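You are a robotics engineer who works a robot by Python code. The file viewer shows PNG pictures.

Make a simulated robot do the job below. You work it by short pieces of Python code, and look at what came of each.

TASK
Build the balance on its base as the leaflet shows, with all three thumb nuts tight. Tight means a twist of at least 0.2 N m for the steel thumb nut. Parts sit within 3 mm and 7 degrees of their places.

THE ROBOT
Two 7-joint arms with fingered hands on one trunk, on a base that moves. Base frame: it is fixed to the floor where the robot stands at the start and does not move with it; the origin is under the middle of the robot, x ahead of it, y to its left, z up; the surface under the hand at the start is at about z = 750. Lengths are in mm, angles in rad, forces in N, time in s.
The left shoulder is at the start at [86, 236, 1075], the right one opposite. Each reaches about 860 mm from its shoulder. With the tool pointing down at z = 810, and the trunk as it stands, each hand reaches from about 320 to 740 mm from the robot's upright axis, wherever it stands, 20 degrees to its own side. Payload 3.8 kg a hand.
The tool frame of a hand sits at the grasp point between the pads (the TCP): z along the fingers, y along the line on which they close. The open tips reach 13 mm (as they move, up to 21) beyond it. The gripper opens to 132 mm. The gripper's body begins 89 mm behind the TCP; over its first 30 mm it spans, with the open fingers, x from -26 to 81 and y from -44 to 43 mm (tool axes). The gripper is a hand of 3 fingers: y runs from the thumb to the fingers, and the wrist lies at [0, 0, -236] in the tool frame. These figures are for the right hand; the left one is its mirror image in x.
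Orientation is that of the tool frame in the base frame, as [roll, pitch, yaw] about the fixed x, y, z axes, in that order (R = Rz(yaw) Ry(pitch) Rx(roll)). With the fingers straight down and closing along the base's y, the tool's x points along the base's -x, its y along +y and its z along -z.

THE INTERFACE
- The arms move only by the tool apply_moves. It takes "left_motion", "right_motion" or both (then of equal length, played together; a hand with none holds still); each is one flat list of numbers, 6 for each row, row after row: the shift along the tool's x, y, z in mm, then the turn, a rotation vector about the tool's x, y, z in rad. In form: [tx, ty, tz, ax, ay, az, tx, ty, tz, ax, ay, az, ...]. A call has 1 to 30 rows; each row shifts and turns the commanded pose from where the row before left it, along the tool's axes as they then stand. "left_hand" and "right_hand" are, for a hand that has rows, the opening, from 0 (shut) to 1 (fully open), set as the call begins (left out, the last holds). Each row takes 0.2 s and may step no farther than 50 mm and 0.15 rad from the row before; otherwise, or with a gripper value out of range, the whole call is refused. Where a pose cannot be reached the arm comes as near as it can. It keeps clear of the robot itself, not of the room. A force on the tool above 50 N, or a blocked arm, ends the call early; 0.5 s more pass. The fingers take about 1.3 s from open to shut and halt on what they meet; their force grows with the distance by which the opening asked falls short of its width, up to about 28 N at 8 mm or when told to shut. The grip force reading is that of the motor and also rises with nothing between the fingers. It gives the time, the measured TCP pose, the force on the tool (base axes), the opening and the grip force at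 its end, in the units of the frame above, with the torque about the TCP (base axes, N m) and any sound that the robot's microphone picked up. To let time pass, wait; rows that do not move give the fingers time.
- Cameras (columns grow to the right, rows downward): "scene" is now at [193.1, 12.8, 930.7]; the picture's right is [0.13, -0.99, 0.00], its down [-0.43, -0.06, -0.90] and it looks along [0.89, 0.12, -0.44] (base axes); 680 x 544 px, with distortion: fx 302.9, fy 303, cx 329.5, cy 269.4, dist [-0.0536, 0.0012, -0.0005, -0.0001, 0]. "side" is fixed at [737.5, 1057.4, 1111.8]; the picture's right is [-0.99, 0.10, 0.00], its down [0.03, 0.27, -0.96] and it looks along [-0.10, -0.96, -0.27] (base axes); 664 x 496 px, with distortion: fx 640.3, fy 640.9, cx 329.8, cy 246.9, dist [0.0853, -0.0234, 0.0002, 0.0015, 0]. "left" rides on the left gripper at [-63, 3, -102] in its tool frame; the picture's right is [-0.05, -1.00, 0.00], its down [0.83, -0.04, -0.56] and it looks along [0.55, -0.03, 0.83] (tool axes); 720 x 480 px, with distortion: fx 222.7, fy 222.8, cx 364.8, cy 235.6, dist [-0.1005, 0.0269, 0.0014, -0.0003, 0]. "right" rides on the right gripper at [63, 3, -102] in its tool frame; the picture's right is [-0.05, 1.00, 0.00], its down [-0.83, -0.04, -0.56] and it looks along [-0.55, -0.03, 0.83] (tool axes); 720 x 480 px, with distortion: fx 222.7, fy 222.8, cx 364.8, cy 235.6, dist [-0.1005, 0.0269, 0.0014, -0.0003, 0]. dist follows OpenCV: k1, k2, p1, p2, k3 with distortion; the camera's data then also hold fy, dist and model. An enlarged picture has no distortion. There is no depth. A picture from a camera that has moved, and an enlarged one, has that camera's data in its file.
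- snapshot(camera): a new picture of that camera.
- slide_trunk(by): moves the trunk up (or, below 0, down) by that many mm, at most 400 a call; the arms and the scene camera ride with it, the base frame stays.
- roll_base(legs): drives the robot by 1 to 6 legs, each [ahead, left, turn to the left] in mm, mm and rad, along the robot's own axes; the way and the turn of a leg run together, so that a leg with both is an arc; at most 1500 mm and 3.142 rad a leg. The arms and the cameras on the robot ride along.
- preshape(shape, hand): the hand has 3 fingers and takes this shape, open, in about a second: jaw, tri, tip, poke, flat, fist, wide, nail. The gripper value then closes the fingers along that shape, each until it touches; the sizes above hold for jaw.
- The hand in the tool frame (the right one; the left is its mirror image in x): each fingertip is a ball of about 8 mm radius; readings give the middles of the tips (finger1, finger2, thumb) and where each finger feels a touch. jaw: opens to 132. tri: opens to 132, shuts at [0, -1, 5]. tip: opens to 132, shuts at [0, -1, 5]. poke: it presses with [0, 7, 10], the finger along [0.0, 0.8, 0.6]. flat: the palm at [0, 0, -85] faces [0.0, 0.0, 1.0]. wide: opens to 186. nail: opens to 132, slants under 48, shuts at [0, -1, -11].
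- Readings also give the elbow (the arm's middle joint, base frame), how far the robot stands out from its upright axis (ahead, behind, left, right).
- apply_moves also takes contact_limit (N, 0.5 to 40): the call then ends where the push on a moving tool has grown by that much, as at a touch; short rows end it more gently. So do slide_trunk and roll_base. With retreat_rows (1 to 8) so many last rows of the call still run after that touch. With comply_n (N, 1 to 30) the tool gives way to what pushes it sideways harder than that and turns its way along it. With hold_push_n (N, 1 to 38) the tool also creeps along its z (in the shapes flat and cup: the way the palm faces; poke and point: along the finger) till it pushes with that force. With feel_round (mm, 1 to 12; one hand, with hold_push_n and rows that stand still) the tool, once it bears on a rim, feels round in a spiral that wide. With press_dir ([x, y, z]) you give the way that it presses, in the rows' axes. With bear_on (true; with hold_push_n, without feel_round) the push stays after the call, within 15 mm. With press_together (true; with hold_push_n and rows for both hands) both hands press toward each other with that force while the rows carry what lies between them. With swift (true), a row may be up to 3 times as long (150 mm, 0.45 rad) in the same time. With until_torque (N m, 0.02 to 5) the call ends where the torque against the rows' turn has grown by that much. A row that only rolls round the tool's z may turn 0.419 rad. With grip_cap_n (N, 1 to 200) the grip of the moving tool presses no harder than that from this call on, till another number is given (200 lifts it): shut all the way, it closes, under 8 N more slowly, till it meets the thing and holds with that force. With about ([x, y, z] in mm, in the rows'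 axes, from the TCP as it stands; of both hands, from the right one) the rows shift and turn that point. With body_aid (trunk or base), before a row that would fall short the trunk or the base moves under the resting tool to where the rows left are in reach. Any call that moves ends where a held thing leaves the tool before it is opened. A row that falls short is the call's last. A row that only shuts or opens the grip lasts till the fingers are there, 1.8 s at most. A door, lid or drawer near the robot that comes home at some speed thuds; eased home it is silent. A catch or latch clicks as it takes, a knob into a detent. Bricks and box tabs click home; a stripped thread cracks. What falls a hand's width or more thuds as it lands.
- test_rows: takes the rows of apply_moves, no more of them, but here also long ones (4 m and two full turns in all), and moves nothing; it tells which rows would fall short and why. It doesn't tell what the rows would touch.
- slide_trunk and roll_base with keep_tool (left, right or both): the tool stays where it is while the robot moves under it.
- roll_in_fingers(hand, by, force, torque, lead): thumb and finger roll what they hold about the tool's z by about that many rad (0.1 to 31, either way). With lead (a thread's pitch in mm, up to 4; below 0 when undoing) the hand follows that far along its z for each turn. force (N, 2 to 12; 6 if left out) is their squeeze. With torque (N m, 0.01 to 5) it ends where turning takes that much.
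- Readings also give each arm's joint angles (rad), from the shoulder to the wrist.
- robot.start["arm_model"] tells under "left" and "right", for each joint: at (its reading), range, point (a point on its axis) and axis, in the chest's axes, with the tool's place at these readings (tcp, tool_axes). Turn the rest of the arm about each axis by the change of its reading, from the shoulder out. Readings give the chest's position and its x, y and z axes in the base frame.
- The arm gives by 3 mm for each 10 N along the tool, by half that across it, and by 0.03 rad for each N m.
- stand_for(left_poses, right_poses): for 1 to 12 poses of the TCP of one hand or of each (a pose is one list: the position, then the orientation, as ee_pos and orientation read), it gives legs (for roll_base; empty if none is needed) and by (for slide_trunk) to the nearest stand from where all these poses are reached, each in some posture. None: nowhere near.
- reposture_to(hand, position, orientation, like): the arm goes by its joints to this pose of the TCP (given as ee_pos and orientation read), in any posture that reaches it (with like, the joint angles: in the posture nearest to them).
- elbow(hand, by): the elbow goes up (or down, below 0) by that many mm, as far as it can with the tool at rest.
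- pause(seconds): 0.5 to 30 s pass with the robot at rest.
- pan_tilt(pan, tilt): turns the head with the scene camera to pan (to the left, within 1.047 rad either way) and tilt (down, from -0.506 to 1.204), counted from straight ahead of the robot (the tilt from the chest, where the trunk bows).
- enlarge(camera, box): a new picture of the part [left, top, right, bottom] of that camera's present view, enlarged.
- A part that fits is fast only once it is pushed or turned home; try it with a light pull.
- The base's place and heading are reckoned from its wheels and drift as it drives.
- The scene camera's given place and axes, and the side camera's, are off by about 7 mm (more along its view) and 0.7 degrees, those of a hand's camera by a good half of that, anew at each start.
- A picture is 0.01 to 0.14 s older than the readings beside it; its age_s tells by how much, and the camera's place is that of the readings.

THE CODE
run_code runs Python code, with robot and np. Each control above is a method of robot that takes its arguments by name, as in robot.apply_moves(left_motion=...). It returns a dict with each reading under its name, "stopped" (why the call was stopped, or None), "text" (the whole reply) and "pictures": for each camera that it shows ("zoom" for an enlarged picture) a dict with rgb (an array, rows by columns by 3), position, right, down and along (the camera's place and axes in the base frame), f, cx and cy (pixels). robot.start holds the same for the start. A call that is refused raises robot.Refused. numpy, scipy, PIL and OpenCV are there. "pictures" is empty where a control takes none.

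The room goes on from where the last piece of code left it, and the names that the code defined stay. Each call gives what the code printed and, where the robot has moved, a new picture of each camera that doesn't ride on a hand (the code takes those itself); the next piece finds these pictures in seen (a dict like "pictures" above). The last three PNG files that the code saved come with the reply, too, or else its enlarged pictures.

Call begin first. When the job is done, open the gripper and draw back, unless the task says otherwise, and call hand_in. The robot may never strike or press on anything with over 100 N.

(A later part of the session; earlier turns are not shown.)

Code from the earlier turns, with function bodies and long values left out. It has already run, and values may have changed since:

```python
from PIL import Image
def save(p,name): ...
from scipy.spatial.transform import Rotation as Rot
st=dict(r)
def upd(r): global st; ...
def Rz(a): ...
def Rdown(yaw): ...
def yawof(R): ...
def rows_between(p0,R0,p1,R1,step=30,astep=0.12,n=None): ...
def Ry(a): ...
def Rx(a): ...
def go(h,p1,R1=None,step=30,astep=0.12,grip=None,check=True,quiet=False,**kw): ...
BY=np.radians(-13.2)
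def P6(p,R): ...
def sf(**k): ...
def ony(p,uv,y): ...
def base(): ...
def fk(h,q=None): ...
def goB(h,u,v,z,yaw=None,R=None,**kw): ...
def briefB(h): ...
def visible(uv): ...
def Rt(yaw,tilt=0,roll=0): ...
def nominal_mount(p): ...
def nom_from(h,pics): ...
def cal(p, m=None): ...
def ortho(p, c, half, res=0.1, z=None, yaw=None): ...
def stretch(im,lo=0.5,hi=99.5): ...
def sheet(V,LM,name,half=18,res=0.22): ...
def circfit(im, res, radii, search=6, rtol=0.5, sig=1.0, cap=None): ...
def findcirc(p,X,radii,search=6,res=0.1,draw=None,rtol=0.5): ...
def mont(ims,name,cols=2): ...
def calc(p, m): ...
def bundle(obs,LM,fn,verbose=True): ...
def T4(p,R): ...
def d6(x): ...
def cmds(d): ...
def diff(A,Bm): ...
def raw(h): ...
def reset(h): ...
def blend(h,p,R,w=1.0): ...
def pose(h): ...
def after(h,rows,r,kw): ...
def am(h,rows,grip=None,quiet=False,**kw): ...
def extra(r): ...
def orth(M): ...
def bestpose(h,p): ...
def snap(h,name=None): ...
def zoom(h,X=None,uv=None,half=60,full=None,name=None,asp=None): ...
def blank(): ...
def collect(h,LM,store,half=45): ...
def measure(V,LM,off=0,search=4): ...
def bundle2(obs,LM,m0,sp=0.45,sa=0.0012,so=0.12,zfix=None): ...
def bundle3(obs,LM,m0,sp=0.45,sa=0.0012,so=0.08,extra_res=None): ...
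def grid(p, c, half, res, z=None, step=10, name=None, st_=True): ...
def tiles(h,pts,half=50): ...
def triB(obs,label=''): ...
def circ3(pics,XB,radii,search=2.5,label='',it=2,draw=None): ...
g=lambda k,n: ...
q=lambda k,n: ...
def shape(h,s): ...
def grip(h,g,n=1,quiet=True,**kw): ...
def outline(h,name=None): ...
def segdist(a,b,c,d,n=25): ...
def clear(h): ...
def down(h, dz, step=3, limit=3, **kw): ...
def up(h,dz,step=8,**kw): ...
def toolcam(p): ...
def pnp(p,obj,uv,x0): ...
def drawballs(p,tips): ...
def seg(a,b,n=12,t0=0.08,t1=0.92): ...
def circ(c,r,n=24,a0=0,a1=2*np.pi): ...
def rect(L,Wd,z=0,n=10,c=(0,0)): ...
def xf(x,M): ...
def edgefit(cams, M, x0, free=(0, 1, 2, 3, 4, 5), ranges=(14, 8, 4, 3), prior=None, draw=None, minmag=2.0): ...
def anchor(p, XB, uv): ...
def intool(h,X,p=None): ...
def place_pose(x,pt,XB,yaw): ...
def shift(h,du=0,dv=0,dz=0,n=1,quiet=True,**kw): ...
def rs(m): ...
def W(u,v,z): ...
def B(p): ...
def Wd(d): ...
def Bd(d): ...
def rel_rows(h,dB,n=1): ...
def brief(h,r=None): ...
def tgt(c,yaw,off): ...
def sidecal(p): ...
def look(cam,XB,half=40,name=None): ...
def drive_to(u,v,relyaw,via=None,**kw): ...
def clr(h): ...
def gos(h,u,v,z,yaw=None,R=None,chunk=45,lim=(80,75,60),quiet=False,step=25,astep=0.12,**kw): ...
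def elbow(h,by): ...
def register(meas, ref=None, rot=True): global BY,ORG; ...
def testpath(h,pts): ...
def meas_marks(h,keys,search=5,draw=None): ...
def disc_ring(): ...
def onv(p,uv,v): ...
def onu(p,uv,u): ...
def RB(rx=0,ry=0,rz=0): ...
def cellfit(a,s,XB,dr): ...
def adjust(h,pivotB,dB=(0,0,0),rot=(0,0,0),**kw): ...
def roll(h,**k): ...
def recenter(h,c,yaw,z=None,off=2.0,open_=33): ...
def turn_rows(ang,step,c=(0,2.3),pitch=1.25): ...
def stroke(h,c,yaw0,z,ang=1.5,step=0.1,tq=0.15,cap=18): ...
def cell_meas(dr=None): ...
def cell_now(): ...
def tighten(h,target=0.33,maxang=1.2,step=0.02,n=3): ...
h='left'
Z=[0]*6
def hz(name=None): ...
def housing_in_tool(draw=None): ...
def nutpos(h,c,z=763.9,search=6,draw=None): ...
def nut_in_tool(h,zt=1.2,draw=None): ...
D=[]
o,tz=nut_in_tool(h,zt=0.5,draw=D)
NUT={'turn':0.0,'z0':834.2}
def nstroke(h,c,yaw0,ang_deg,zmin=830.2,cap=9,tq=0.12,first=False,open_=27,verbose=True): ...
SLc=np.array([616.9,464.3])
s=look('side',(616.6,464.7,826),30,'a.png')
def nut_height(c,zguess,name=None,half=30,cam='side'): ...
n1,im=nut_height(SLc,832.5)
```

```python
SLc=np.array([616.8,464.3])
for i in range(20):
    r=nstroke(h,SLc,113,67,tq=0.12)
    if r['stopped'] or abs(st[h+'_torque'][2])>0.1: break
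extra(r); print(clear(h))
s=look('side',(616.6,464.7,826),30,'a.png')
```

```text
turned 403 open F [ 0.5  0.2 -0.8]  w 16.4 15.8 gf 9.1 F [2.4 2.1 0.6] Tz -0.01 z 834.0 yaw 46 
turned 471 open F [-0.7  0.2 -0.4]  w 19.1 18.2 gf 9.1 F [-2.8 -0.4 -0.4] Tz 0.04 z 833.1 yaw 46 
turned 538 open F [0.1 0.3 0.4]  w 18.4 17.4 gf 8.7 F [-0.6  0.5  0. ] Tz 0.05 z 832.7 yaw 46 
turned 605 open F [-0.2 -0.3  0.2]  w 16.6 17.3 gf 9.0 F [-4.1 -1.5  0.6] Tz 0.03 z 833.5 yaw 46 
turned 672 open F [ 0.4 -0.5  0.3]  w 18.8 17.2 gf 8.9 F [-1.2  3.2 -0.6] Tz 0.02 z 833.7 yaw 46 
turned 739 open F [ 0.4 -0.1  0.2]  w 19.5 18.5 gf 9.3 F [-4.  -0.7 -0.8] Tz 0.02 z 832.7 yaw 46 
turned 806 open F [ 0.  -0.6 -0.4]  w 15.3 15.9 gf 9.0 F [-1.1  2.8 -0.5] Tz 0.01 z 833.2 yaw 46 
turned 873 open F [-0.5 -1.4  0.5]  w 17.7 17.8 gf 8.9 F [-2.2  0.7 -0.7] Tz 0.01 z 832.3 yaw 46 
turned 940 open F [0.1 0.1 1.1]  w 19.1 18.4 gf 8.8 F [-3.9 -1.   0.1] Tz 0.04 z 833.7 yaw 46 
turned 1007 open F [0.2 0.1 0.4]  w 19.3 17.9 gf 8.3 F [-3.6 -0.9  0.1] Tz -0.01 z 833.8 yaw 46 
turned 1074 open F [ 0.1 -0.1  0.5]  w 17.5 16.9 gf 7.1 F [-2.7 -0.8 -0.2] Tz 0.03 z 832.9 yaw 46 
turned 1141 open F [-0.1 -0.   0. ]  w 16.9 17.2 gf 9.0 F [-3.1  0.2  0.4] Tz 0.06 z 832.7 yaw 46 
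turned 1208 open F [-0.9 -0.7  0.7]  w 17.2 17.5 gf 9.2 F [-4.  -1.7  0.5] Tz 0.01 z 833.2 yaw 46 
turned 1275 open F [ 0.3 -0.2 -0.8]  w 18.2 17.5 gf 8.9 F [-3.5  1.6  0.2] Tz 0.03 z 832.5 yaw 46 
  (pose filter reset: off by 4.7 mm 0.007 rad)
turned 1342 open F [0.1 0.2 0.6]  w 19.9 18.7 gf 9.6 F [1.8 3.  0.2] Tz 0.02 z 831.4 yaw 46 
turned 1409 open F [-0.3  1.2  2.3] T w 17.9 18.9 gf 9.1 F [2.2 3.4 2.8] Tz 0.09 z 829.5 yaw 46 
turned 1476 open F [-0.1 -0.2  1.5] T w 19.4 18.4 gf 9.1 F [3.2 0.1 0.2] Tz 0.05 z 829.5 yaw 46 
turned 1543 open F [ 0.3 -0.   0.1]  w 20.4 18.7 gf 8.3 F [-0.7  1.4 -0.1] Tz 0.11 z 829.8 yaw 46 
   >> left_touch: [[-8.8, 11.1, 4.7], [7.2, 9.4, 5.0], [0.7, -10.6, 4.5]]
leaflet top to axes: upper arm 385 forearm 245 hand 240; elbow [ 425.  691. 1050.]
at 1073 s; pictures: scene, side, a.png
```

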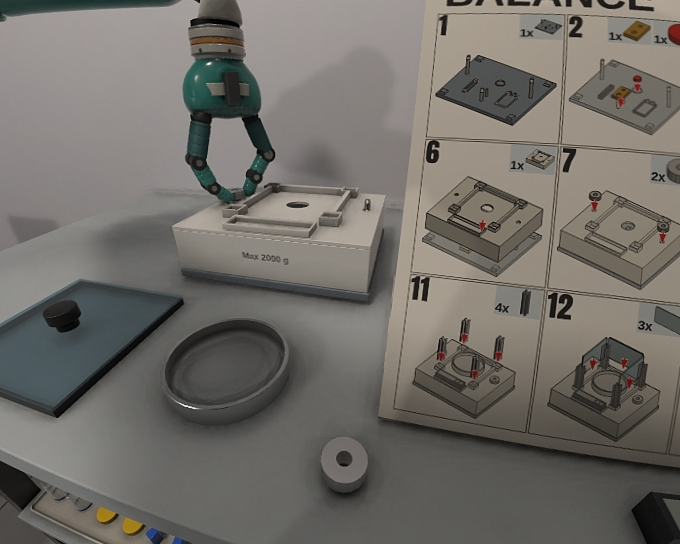

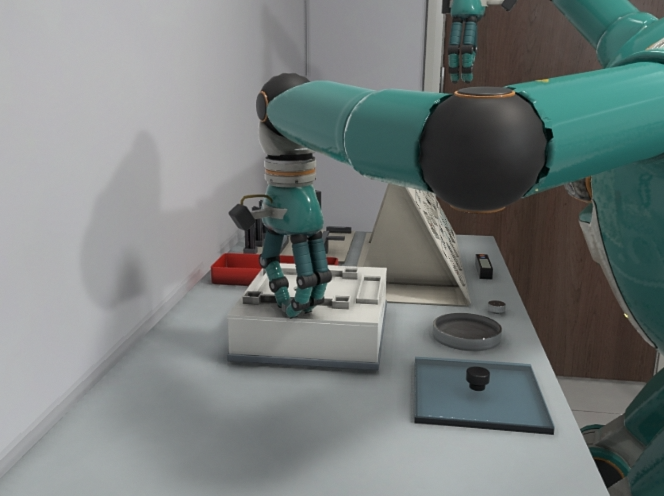

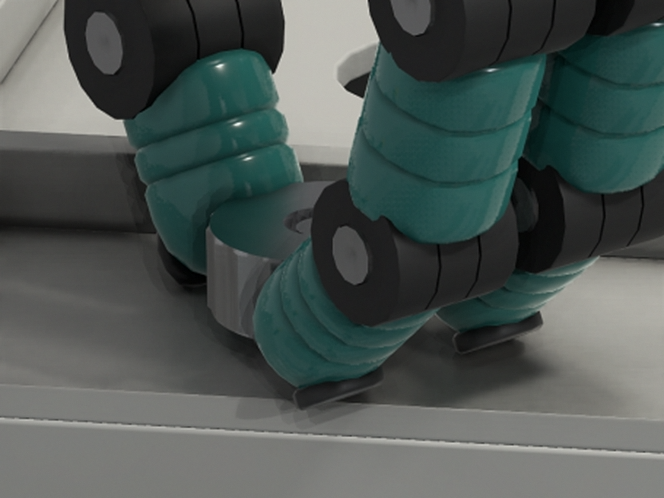

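```python
grip(h,28/132,n=2); reset(h)
recenter(h,SLc,112,z=830.3,off=1.8,open_=28)
n1,im=nut_height(SLc,829.3); Image.fromarray(im).save('a.png')
r=grip(h,0,n=5,grip_cap_n=25); brief(h); print(st.get('left_touch'))
tz=tighten(h,target=0.33,maxang=1.13)
r=robot.pause(seconds=0.6); upd(r); brief(h)
```

```text
left B=[618.4 465.2 830.4] raw=[618.3 465.8 830.5] yaw=112.0 tilt=0.2 FB=[0.8 0.3 1.5] TB=[-0.02  0.05 -0.02] w=28.5 gf=0.1
edgefit [706.58 310.52 829.69] [0. 0. 0.] med res 0.45 px n 55
nut top [617.15 464.38 829.69]
left B=[618.4 465.2 830.4] raw=[618.4 465.7 830.5] yaw=112.0 tilt=0.3 FB=[0.5 0.4 1.8] TB=[-0.   -0.03 -0.07] w=16.6 gf=25.1
[[-9.0, 12.1, 4.4], [8.7, 11.5, 5.4], [-0.3, -12.0, 4.9]]
[(np.float64(108.9), 0.12), (np.float64(105.2), 0.18), (np.float64(102.0), 0.13), (np.float64(98.6), 0.14), (np.float64(95.2), 0.15), (np.float64(91.6), 0.19), (np.float64(88.3), 0.2), (np.float64(84.8), 0.22), (np.float64(81.3), 0.22), (np.float64(77.6), 0.18), (np.float64(74.5), 0.24), (np.float64(71.2), 0.28), (np.float64(67.6), 0.27), (np.float64(64.1), 0.29), (np.float64(60.9), 0.23), (np.float64(57.4), 0.29), (np.float64(53.7), 0.34)]
left B=[618.5 463.6 830.1] raw=[619.4 464.5 830.7] yaw=53.6 tilt=0.2 FB=[ 3.  -1.8 -0.8] TB=[-0.05 -0.    0.34] w=16.6 gf=25.0
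left B=[618.5 463.6 830.1] raw=[619.4 464.5 830.7] yaw=53.6 tilt=0.2 FB=[ 4.2 -2.1 -0.6] TB=[ 0.01 -0.04  0.28] w=16.6 gf=24.7
at 1094 s; pictures: scene, side, a.png
```

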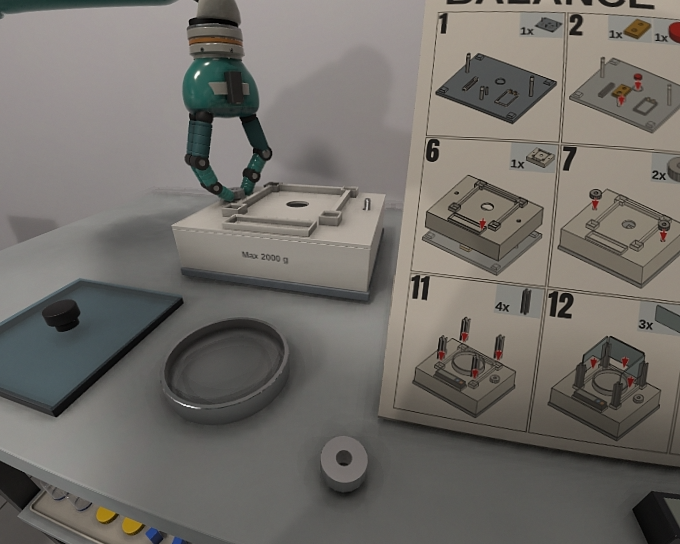

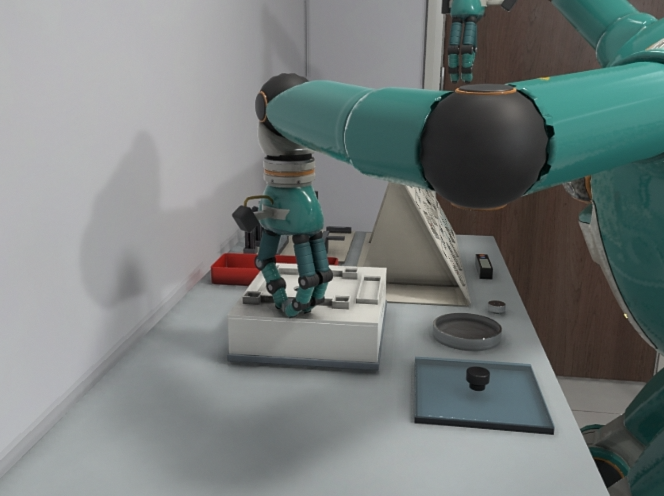

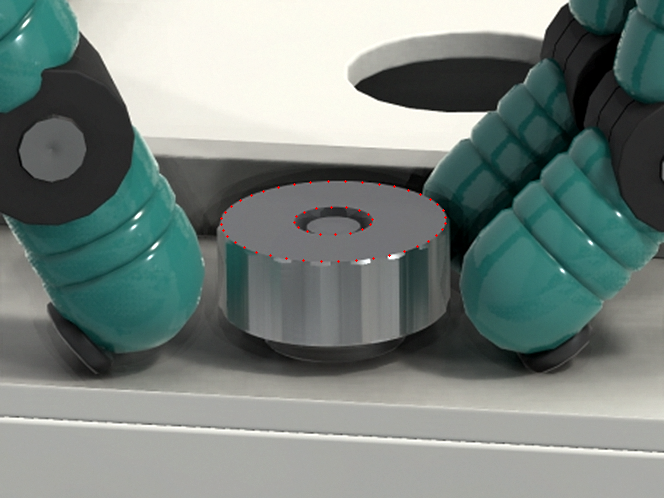

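```python
r=am(h,turn_rows(-0.02,0.02),quiet=True)
grip(h,30/132,n=3); reset(h); brief(h)
r=up(h,60,step=6)
print(base(), B([base()[0],base()[1],0]), st['trunk travel left (down, up)'])
for yaw in (0,45,90,-45):
    print(yaw); testpath(h,[(480,400,900,yaw),(341,275,880,yaw),(341,256,765,yaw)])
sp=robot.stand_for(left_poses=[list(W(341,256,765))+list(Rot.from_matrix(Rdown(BY+np.radians(0))).as_euler('xyz'))])
print(sp['text'])
```

```text
left B=[618.3 463.8 829.8] raw=[618.3 463.8 829.8] yaw=54.1 tilt=0.3 FB=[-0.5  0.3  0. ] TB=[ 0.01 -0.04  0.02] w=31.4 gf=0.1
left B=[617.8 464.  889.4] raw=[617.2 464.3 889. ] yaw=54.2 tilt=0.2 FB=[-0.8  0.3 -0.3] TB=[0.04 0.01 0.01] w=31.4 gf=0.1
[125.6   214.7    -0.493] [ 73.855 237.341   0.   ] [-375.0, 107.0]
0
left hand would fall short: row 2, 3 (row 2: joint 4, 6 at its end (1 is at the shoulder); short by 121.0 mm and 0.0 rad; another posture of the arm reaches the last pose; with body_aid the robot looks for a place from which the rows are in reach)
45
left hand would fall short: row 2, 3 (row 2: joint 4, 6 at its end (1 is at the shoulder); short by 131.0 mm and 0.0 rad; another posture of the arm reaches the last pose; with body_aid the robot looks for a place from which the rows are in reach)
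90
left hand would fall short: row 2, 3 (row 2: joint 4, 6 at its end (1 is at the shoulder); short by 127.0 mm and 0.0 rad; another posture of the arm reaches the last pose; with body_aid the robot looks for a place from which the rows are in reach)
-45
left hand would fall short: row 3, 4 (row 3: joint 4, 6 at its end (1 is at the shoulder); short by 123.0 mm and 0.0 rad; another posture of the arm reaches the last pose; with body_aid the robot looks for a place from which the rows are in reach)
legs: []
by: 0.0
at 1098 s; pictures: scene, side
```

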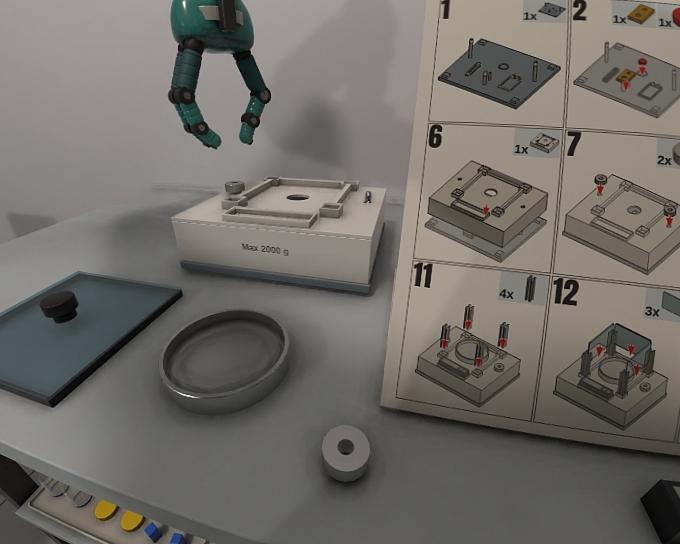

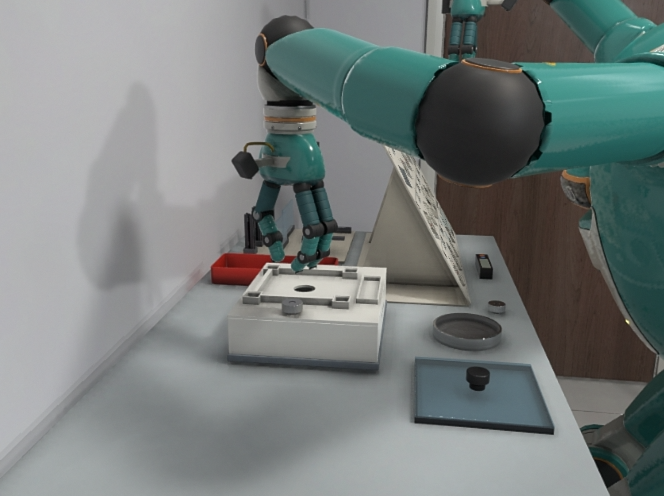

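```python
r=gos(h,540,400,900,80)
print(st['stands out'])
r=upd(robot.roll_base(legs=[[-160,0,0]])); reset('left'); reset('right'); extra(r); b=base(); print(B([b[0],b[1],0]),np.degrees(b[2]-BY)); brief(h); brief('right')
for yaw in (90,120,60):
    print(yaw); testpath(h,[(345,300,880,yaw),(341,256,830,yaw),(341,256,765,yaw)])
```

```text
left B=[539.9 399.8 899.9] raw=[539.6 399.2 899.3] yaw=80.0 tilt=0.1 FB=[-0.6 -0.  -0.5] TB=[ 0.   -0.02  0.02] w=31.4 gf=0.2
   min clearance [376. 199. 160.] now [376. 199. 160.] elbow [ 443.  675. 1077.]
[479.0, 280.0, 585.0, 519.0]
[-87.628 280.513   0.   ] -15.104289633489227
left B=[385.6 442.3 900.2] raw=[385.6 442.3 900.2] yaw=80.0 tilt=0.0 FB=[-0.1 -0.9 -0.9] TB=[0.05 0.   0.02] w=31.4 gf=0.0
right B=[ 235.5    1.4 1091.7] raw=[ 235.5    1.4 1091.7] yaw=-14.9 tilt=0.2 FB=[ 0.1 -0.5 -0.5] TB=[-0.03 -0.02 -0.01] w=24.5 gf=0.0
90
every row is in reach
120
every row is in reach
60
every row is in reach
at 1103 s; pictures: scene, side
```

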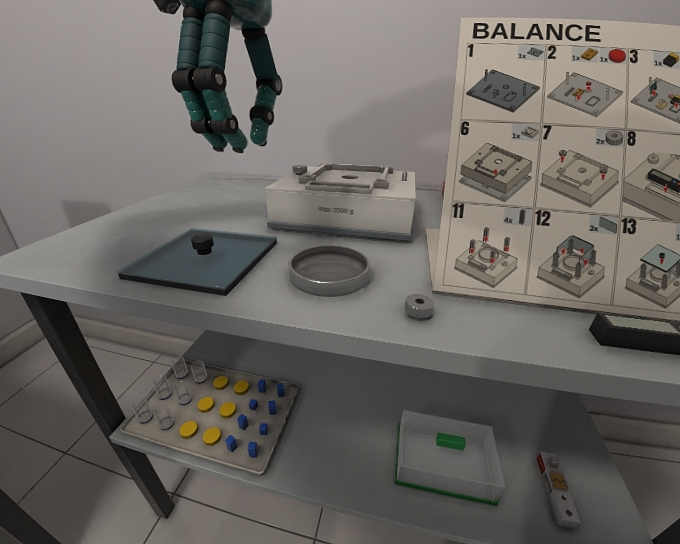

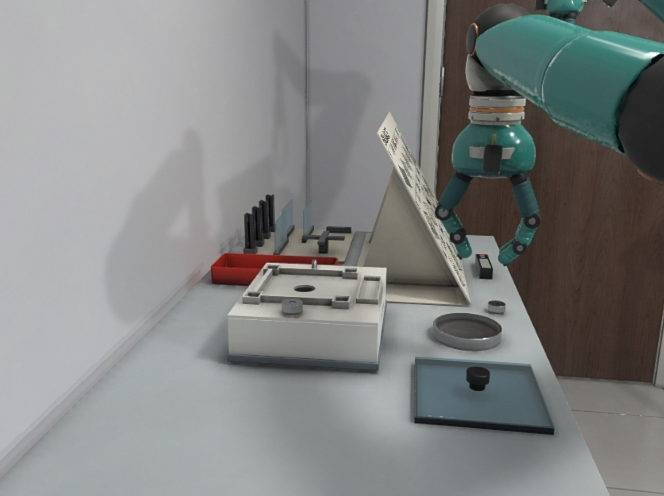

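```python
grip(h,36/132,n=1)
r=gos(h,345,290,870,110,quiet=True)
r=gos(h,341,256,830,110)
D=[]
c1=nutpos(h,(341,256),draw=D,search=9)
t=tgt(c1,110,(0,1.3))
r=goB(h,t[0],t[1],785,110,step=8)
c2=nutpos(h,c1,draw=D,search=3)
pz=zoom(h,X=W(*c2),half=60); print('in tool',intool(h,W(*c2),pz))
snap(h,'b.png')
mont(D,'a.png',3)
```

```text
left B=[340.9 255.8 830.1] raw=[340.1 254.8 830.8] yaw=110.0 tilt=0.1 FB=[ 0.3  0.5 -1.1] TB=[-0.01 -0.    0.01] w=36.3 gf=0.0
   min clearance [348. 195. 189.] now [348. 195. 189.] elbow [ 374.  550. 1028.]
nut [340.82 259.19 763.9 ] [ 4.35 12.55]
left B=[342.1 259.5 785.1] raw=[342.5 258.3 786.1] yaw=110.0 tilt=0.2 FB=[ 0.8 -0.   0.3] TB=[-0.04  0.    0.  ] w=36.3 gf=0.1
nut [341.43 258.53 763.9 ] [ 4.38 12.59]
in tool [-0.077  0.917 21.883]
at 1110 s; pictures: scene, side, b.png, a.png
```

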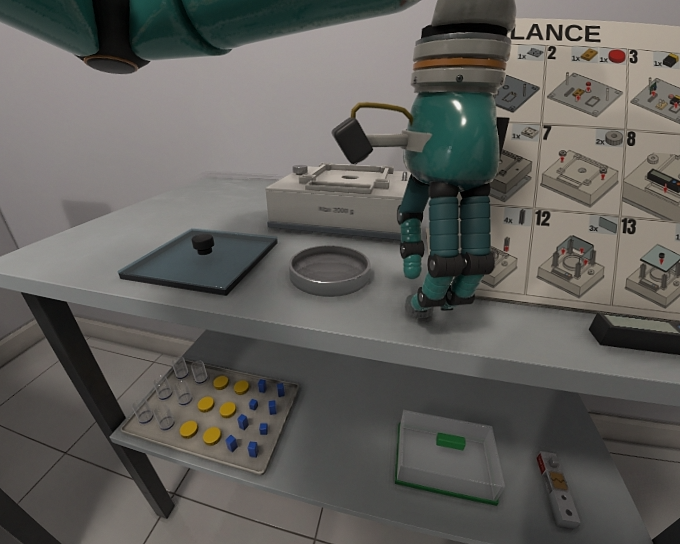

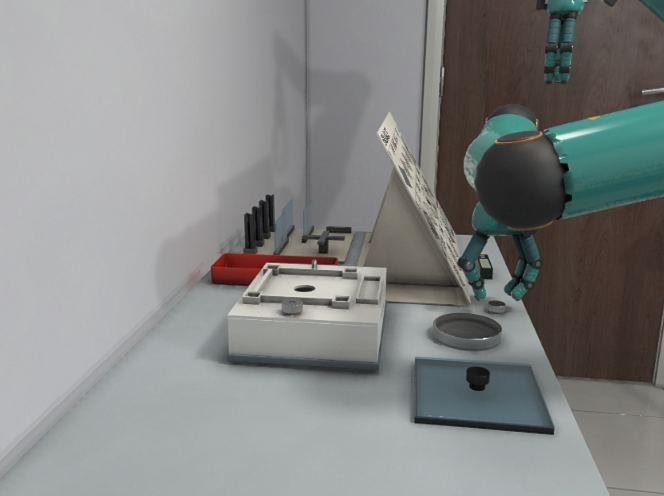

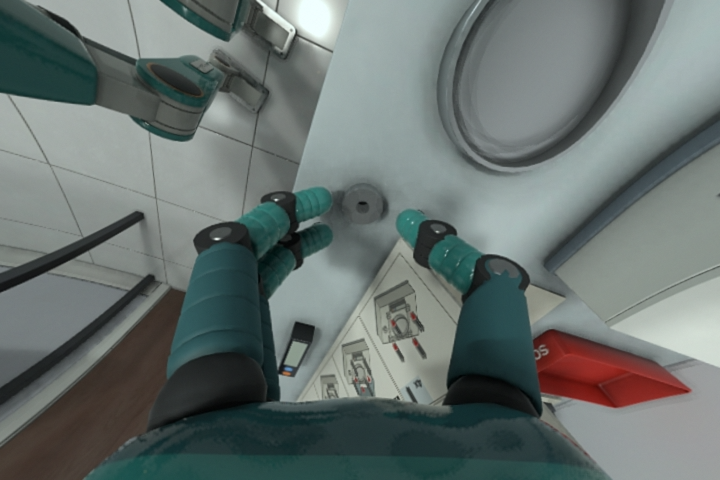

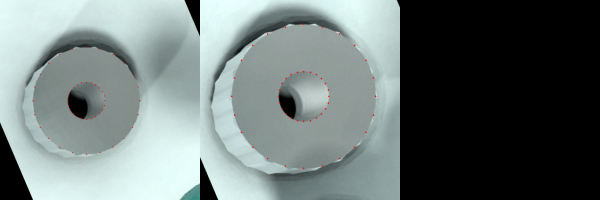

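```python
r=shift(h,0.3,0.1,0)
r=down(h,21,step=3,limit=3)
r=grip(h,0,n=6,grip_cap_n=10); brief(h); print(st['left_fingertips'],st.get('left_touch'))
r=up(h,30,step=6)
D=[]; o,tz=nut_in_tool(h,zt=0.5,draw=D)
save(tz,'a.png')
r=gos(h,341,300,880,110,quiet=True)
r=gos(h,385,420,890,110)
```

```text
left B=[342.3 259.5 764.2] raw=[341.7 259.2 764.5] yaw=110.0 tilt=0.2 FB=[ 0.4 -0.3  0.2] TB=[ 0.01 -0.03  0.01] w=36.3 gf=0.0
left B=[342.3 259.5 764.2] raw=[341.  259.9 764.7] yaw=110.0 tilt=0.2 FB=[0.8 1.2 0.3] TB=[ 0.01 -0.03  0.  ] w=19.8 gf=7.7
[[-11.7, 17.1, 4.8], [12.4, 18.5, 5.2], [0.3, -15.4, 3.9]] [[-7.6, 12.1, 5.3], [9.6, 12.8, 4.9], [-0.2, -10.2, 3.3]]
left B=[342.4 259.4 794.3] raw=[342.7 258.5 795. ] yaw=110.0 tilt=0.2 FB=[0.1 0.2 0. ] TB=[-0.    0.01 -0.01] w=19.7 gf=9.0
   >> left_touch: [[-8.3, 12.0, 4.3], [8.3, 12.7, 4.9], [0.4, -10.6, 4.3]]
nut in tool [0.32 2.88 0.5 ] [ 4.38 12.53]
left B=[353.6 339.7 882.9] raw=[353.6 339.7 882.9] yaw=110.1 tilt=0.1 FB=[-0.2  0.7 -0.2] TB=[ 0.01  0.01 -0.02] w=6.7 gf=0.1 STOP
   >> heard: thud | stopped in row 2 (left hand): the held thing left the tool; the commanded pose is now the measured one
Traceback (most recent call last):
  File "code132", line 8, in <module>
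    r=gos(h,385,420,890,110)
  File "code48", line 16, in gos
    if r['stopped']: raise RuntimeError('stopped: '+str(r['stopped']))
                     ^^^^^^^^^^^^^^^^^^^^^^^^^^^^^^^^^^^^^^^^^^^^^^^^^
RuntimeError: stopped: stopped in row 2 (left hand): the held thing left the tool; the commanded pose is now the measured one
at 1119 s; pictures: scene, side, a.png
```

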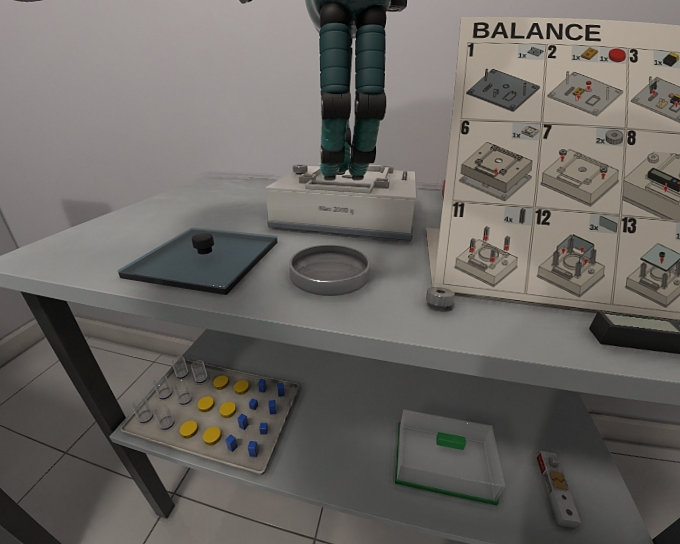

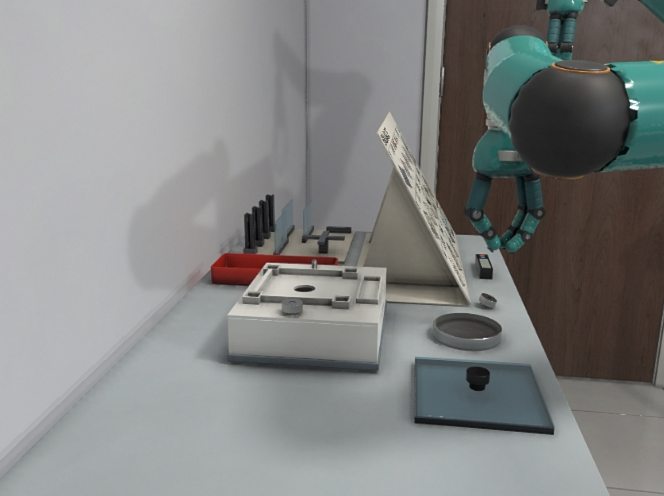

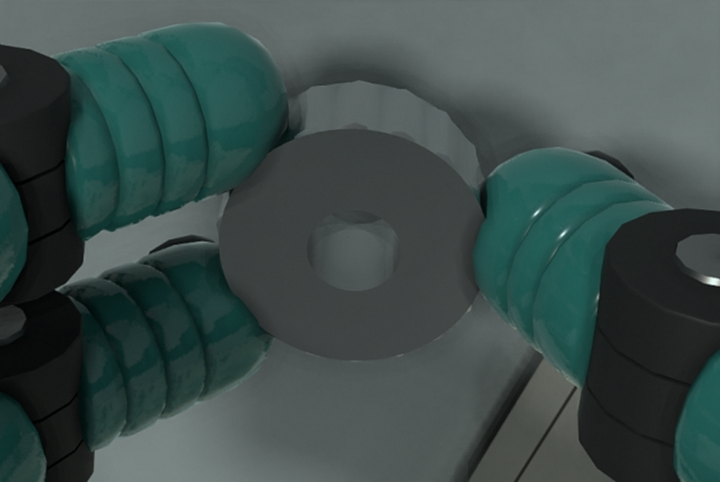

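```python
r=upd(robot.pause(seconds=1.5))
grip(h,36/132,n=2)
r=gos(h,350,262,850,110)
p=snap(h,'a.png')
s=look('side',(365,235,760),28); s2=look('scene',(365,235,760),35)
z=zoom(h,X=W(365,238,760),half=45)
mont([z['rgb'],s['rgb'],s2['rgb']],'b.png',2)
```

```text
left B=[350.1 261.5 849.7] raw=[350.3 260.5 849.2] yaw=110.0 tilt=0.3 FB=[-0.1 -0.1  0.2] TB=[ 0.    0.   -0.01] w=37.3 gf=0.0
   min clearance [351. 191. 179.] now [351. 191. 179.] elbow [ 375.  554. 1038.]
at 1124 s; pictures: scene, side, a.png, b.png
```

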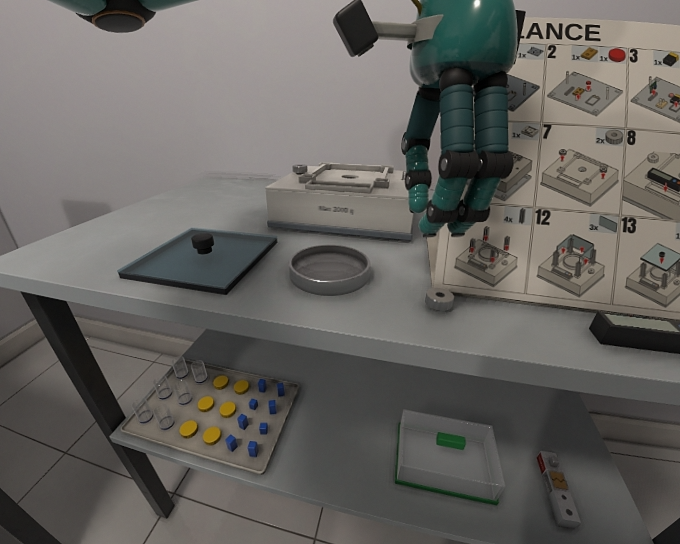

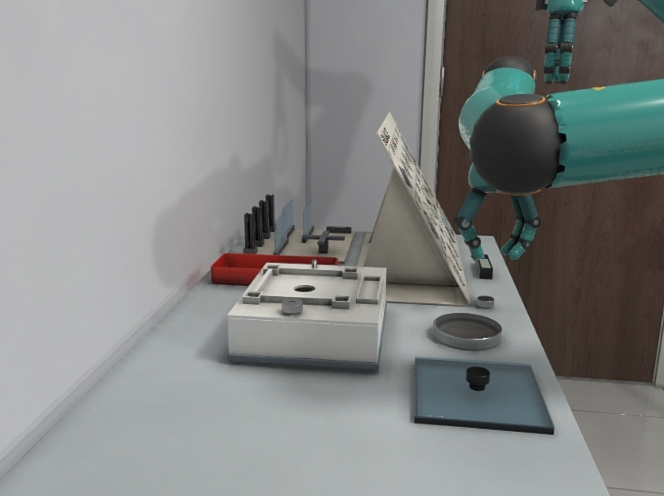

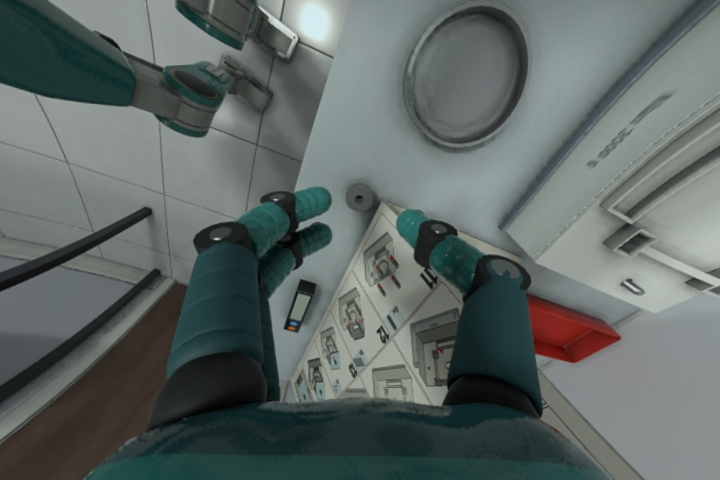

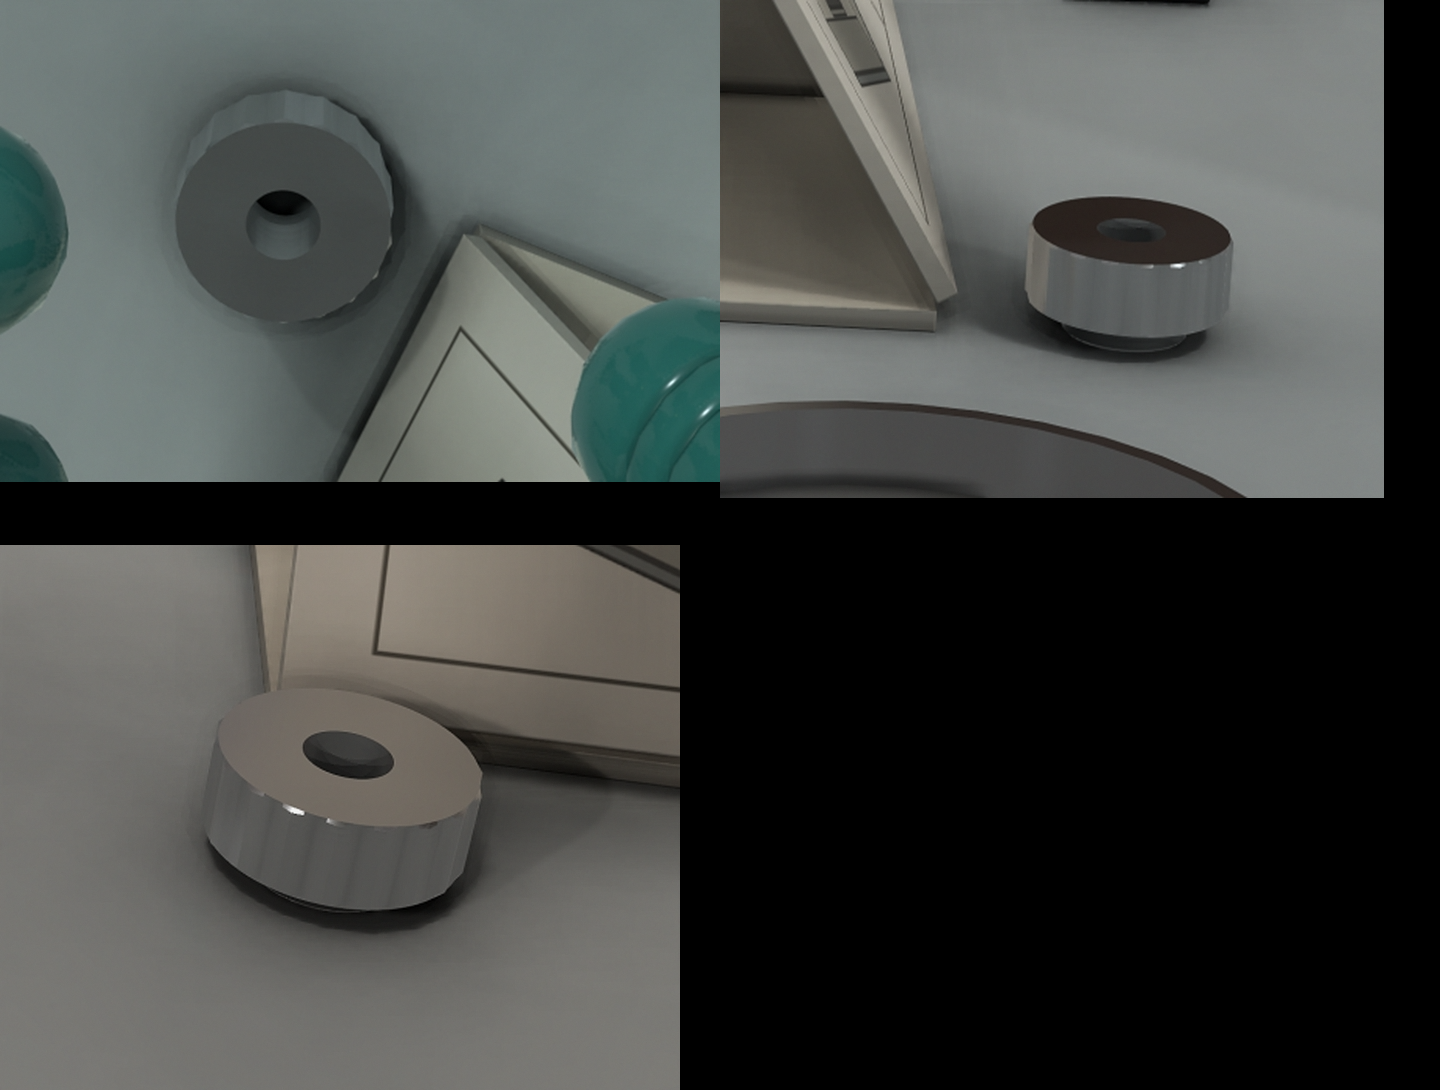

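```python
D=[]
c1=nutpos(h,(357,238),draw=D,search=9)
r=gos(h,c1[0]-5,c1[1]+5,830,150)
t=tgt(c1,150,(0,1.3))
r=goB(h,t[0],t[1],790,150,step=8)
c2=nutpos(h,c1,draw=D,search=3)
pz=zoom(h,X=W(*c2),half=60); print('in tool',intool(h,W(*c2),pz))
snap(h,'b.png'); print(clear(h))
mont(D,'a.png',3)
```

```text
nut [355.09 238.65 763.9 ] [ 4.39 12.63]
left B=[350.2 243.5 829.9] raw=[350.4 242.8 829.4] yaw=150.0 tilt=0.1 FB=[ 0.3 -0.   0.4] TB=[ 0.04  0.01 -0.01] w=37.3 gf=0.1
   min clearance [336. 184. 178.] now [336. 184. 178.] elbow [ 375.  538. 1019.]
left B=[355.7 239.7 790. ] raw=[355.7 239.4 789.9] yaw=150.0 tilt=0.2 FB=[ 0.4 -0.8 -0.2] TB=[-0.02  0.03 -0.01] w=37.3 gf=0.0
nut [355.13 239.31 763.9 ] [ 4.36 12.54]
in tool [-0.557  0.641 26.292]
leaflet top to axes: upper arm 338 forearm 172 hand 172; elbow [371. 537. 999.]
at 1127 s; pictures: scene, side, b.png, a.png
```

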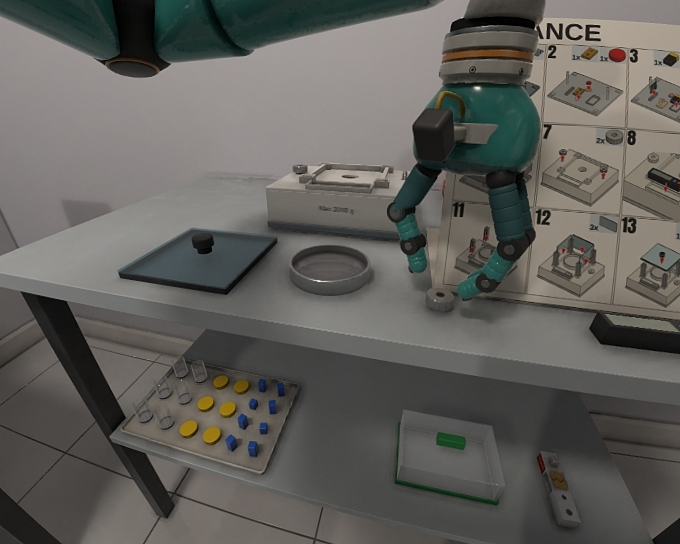

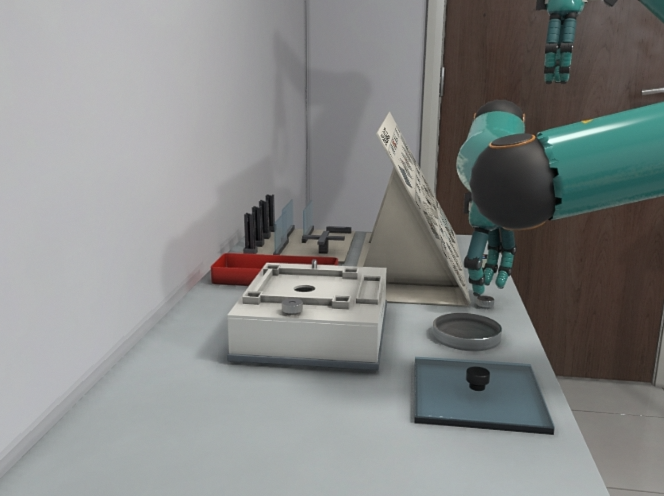

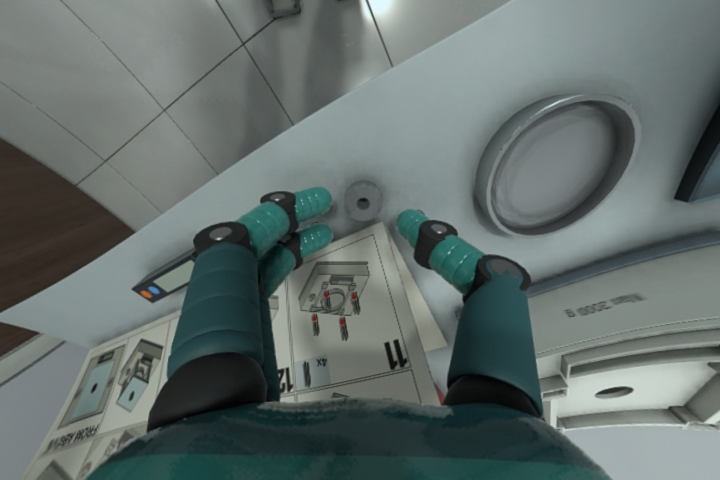

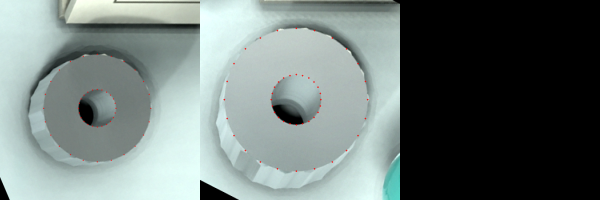

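```python
r=am(h,[[-0.3,-0.6,0,0,0,0]],quiet=True)
r=down(h,20,step=4,limit=3)
r=down(h,7,step=1,limit=3)
r=grip(h,15.5/132,n=6,grip_cap_n=200); brief(h); print(st['left_fingertips'],st.get('left_touch'))
r=up(h,6,step=2)
D=[]; o,tz0=nut_in_tool(h,zt=0.5,draw=D)
for i in range(3):
    r=am(h,rel_rows(h,(-6,6,0),1)+rel_rows(h,(6,-6,0),1)+[Z]*18,quiet=True)
    print(st['left_grip_width'],st['left_grip_force'],st['left_fingertips']); o,tz=nut_in_tool(h,zt=0.5,draw=D)
mont([tz0['rgb'],tz['rgb']],'a.png',2)
```

```text
left B=[355.7 240.4 770.2] raw=[355.7 240.2 771.7] yaw=150.0 tilt=0.2 FB=[ 0.4  0.3 -1. ] TB=[ 0.01  0.01 -0.03] w=37.3 gf=0.2
left B=[355.6 240.2 763.5] raw=[354.6 239.4 765.7] yaw=149.9 tilt=0.2 FB=[-0.2 -0.8  0.3] TB=[0.   0.03 0.02] w=37.3 gf=0.1
   >> left_touch: [-, [12.2, 26.9, 15.9], -]
left B=[355.6 240.2 763.5] raw=[354.6 239.6 765.3] yaw=149.9 tilt=0.2 FB=[-0.4 -0.4  0.1] TB=[ 0.03 -0.02  0.01] w=24.0 gf=28.5
[[-11.9, 16.1, 4.4], [12.2, 16.2, 4.0], [-0.1, -16.1, 0.8]] [[-9.0, 12.1, 4.3], [9.3, 12.0, 3.9], [0.3, -9.6, 1.7]]
left B=[355.6 240.1 769.6] raw=[355.7 238.7 770.2] yaw=149.9 tilt=0.2 FB=[0.3 0.3 0.1] TB=[0.01 0.01 0.03] w=24.0 gf=28.1
   >> left_touch: [[-8.8, 12.0, 4.1], [8.6, 12.0, 4.5], [0.1, -10.2, 1.8]]
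nut in tool [0.19 2.74 0.5 ] [ 4.45 12.84]
23.9 27.9 [[-11.9, 16.1, 4.4], [12.2, 16.2, 4.0], [-0.1, -16.1, 0.8]]
nut in tool [0.23 2.42 0.5 ] [ 4.44 12.7 ]
23.4 27.5 [[-11.9, 16.1, 4.4], [12.2, 16.2, 4.0], [-0.4, -15.6, 2.5]]
nut in tool [0.27 2.3  0.5 ] [ 4.42 12.64]
23.4 27.6 [[-11.9, 16.1, 4.4], [12.2, 16.2, 4.0], [-0.4, -15.6, 2.5]]
nut in tool [0.27 2.29 0.5 ] [ 4.42 12.64]
at 1146 s; pictures: scene, side, a.png
```

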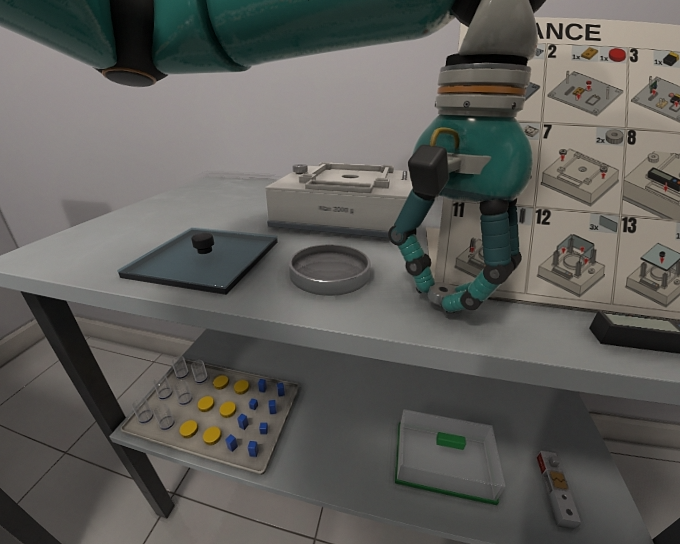

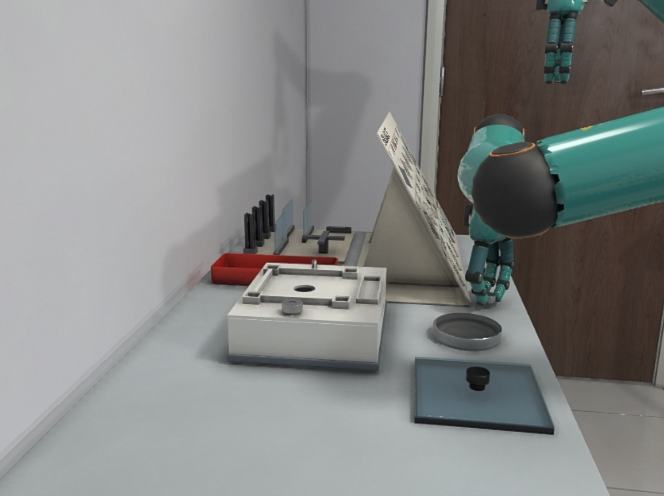

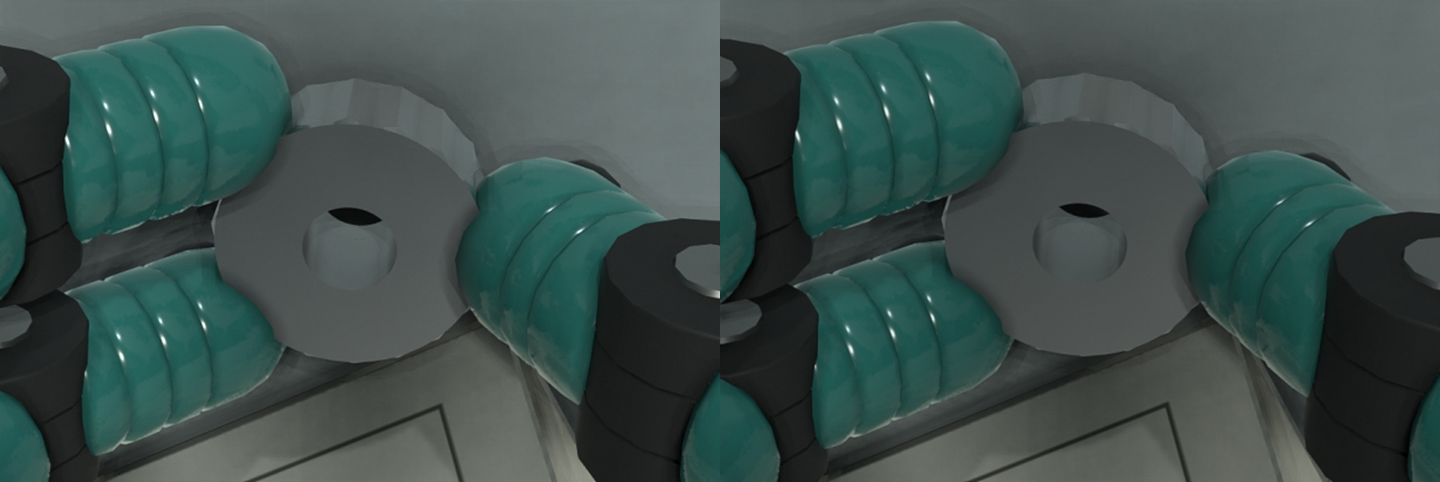

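```python
pp=B(pose(h)[0])
s=look('side',(pp[0],pp[1],pp[2]-5),28); s2=look('scene',(pp[0],pp[1],pp[2]-5),35)
mont([s['rgb'],s2['rgb']],'a.png',2)
print(st.get('left_touch'))
```

```text
[[-9.1, 11.8, 4.0], [9.1, 11.9, 4.1], [0.6, -9.8, 1.4]]
at 1146 s; pictures: a.png
```

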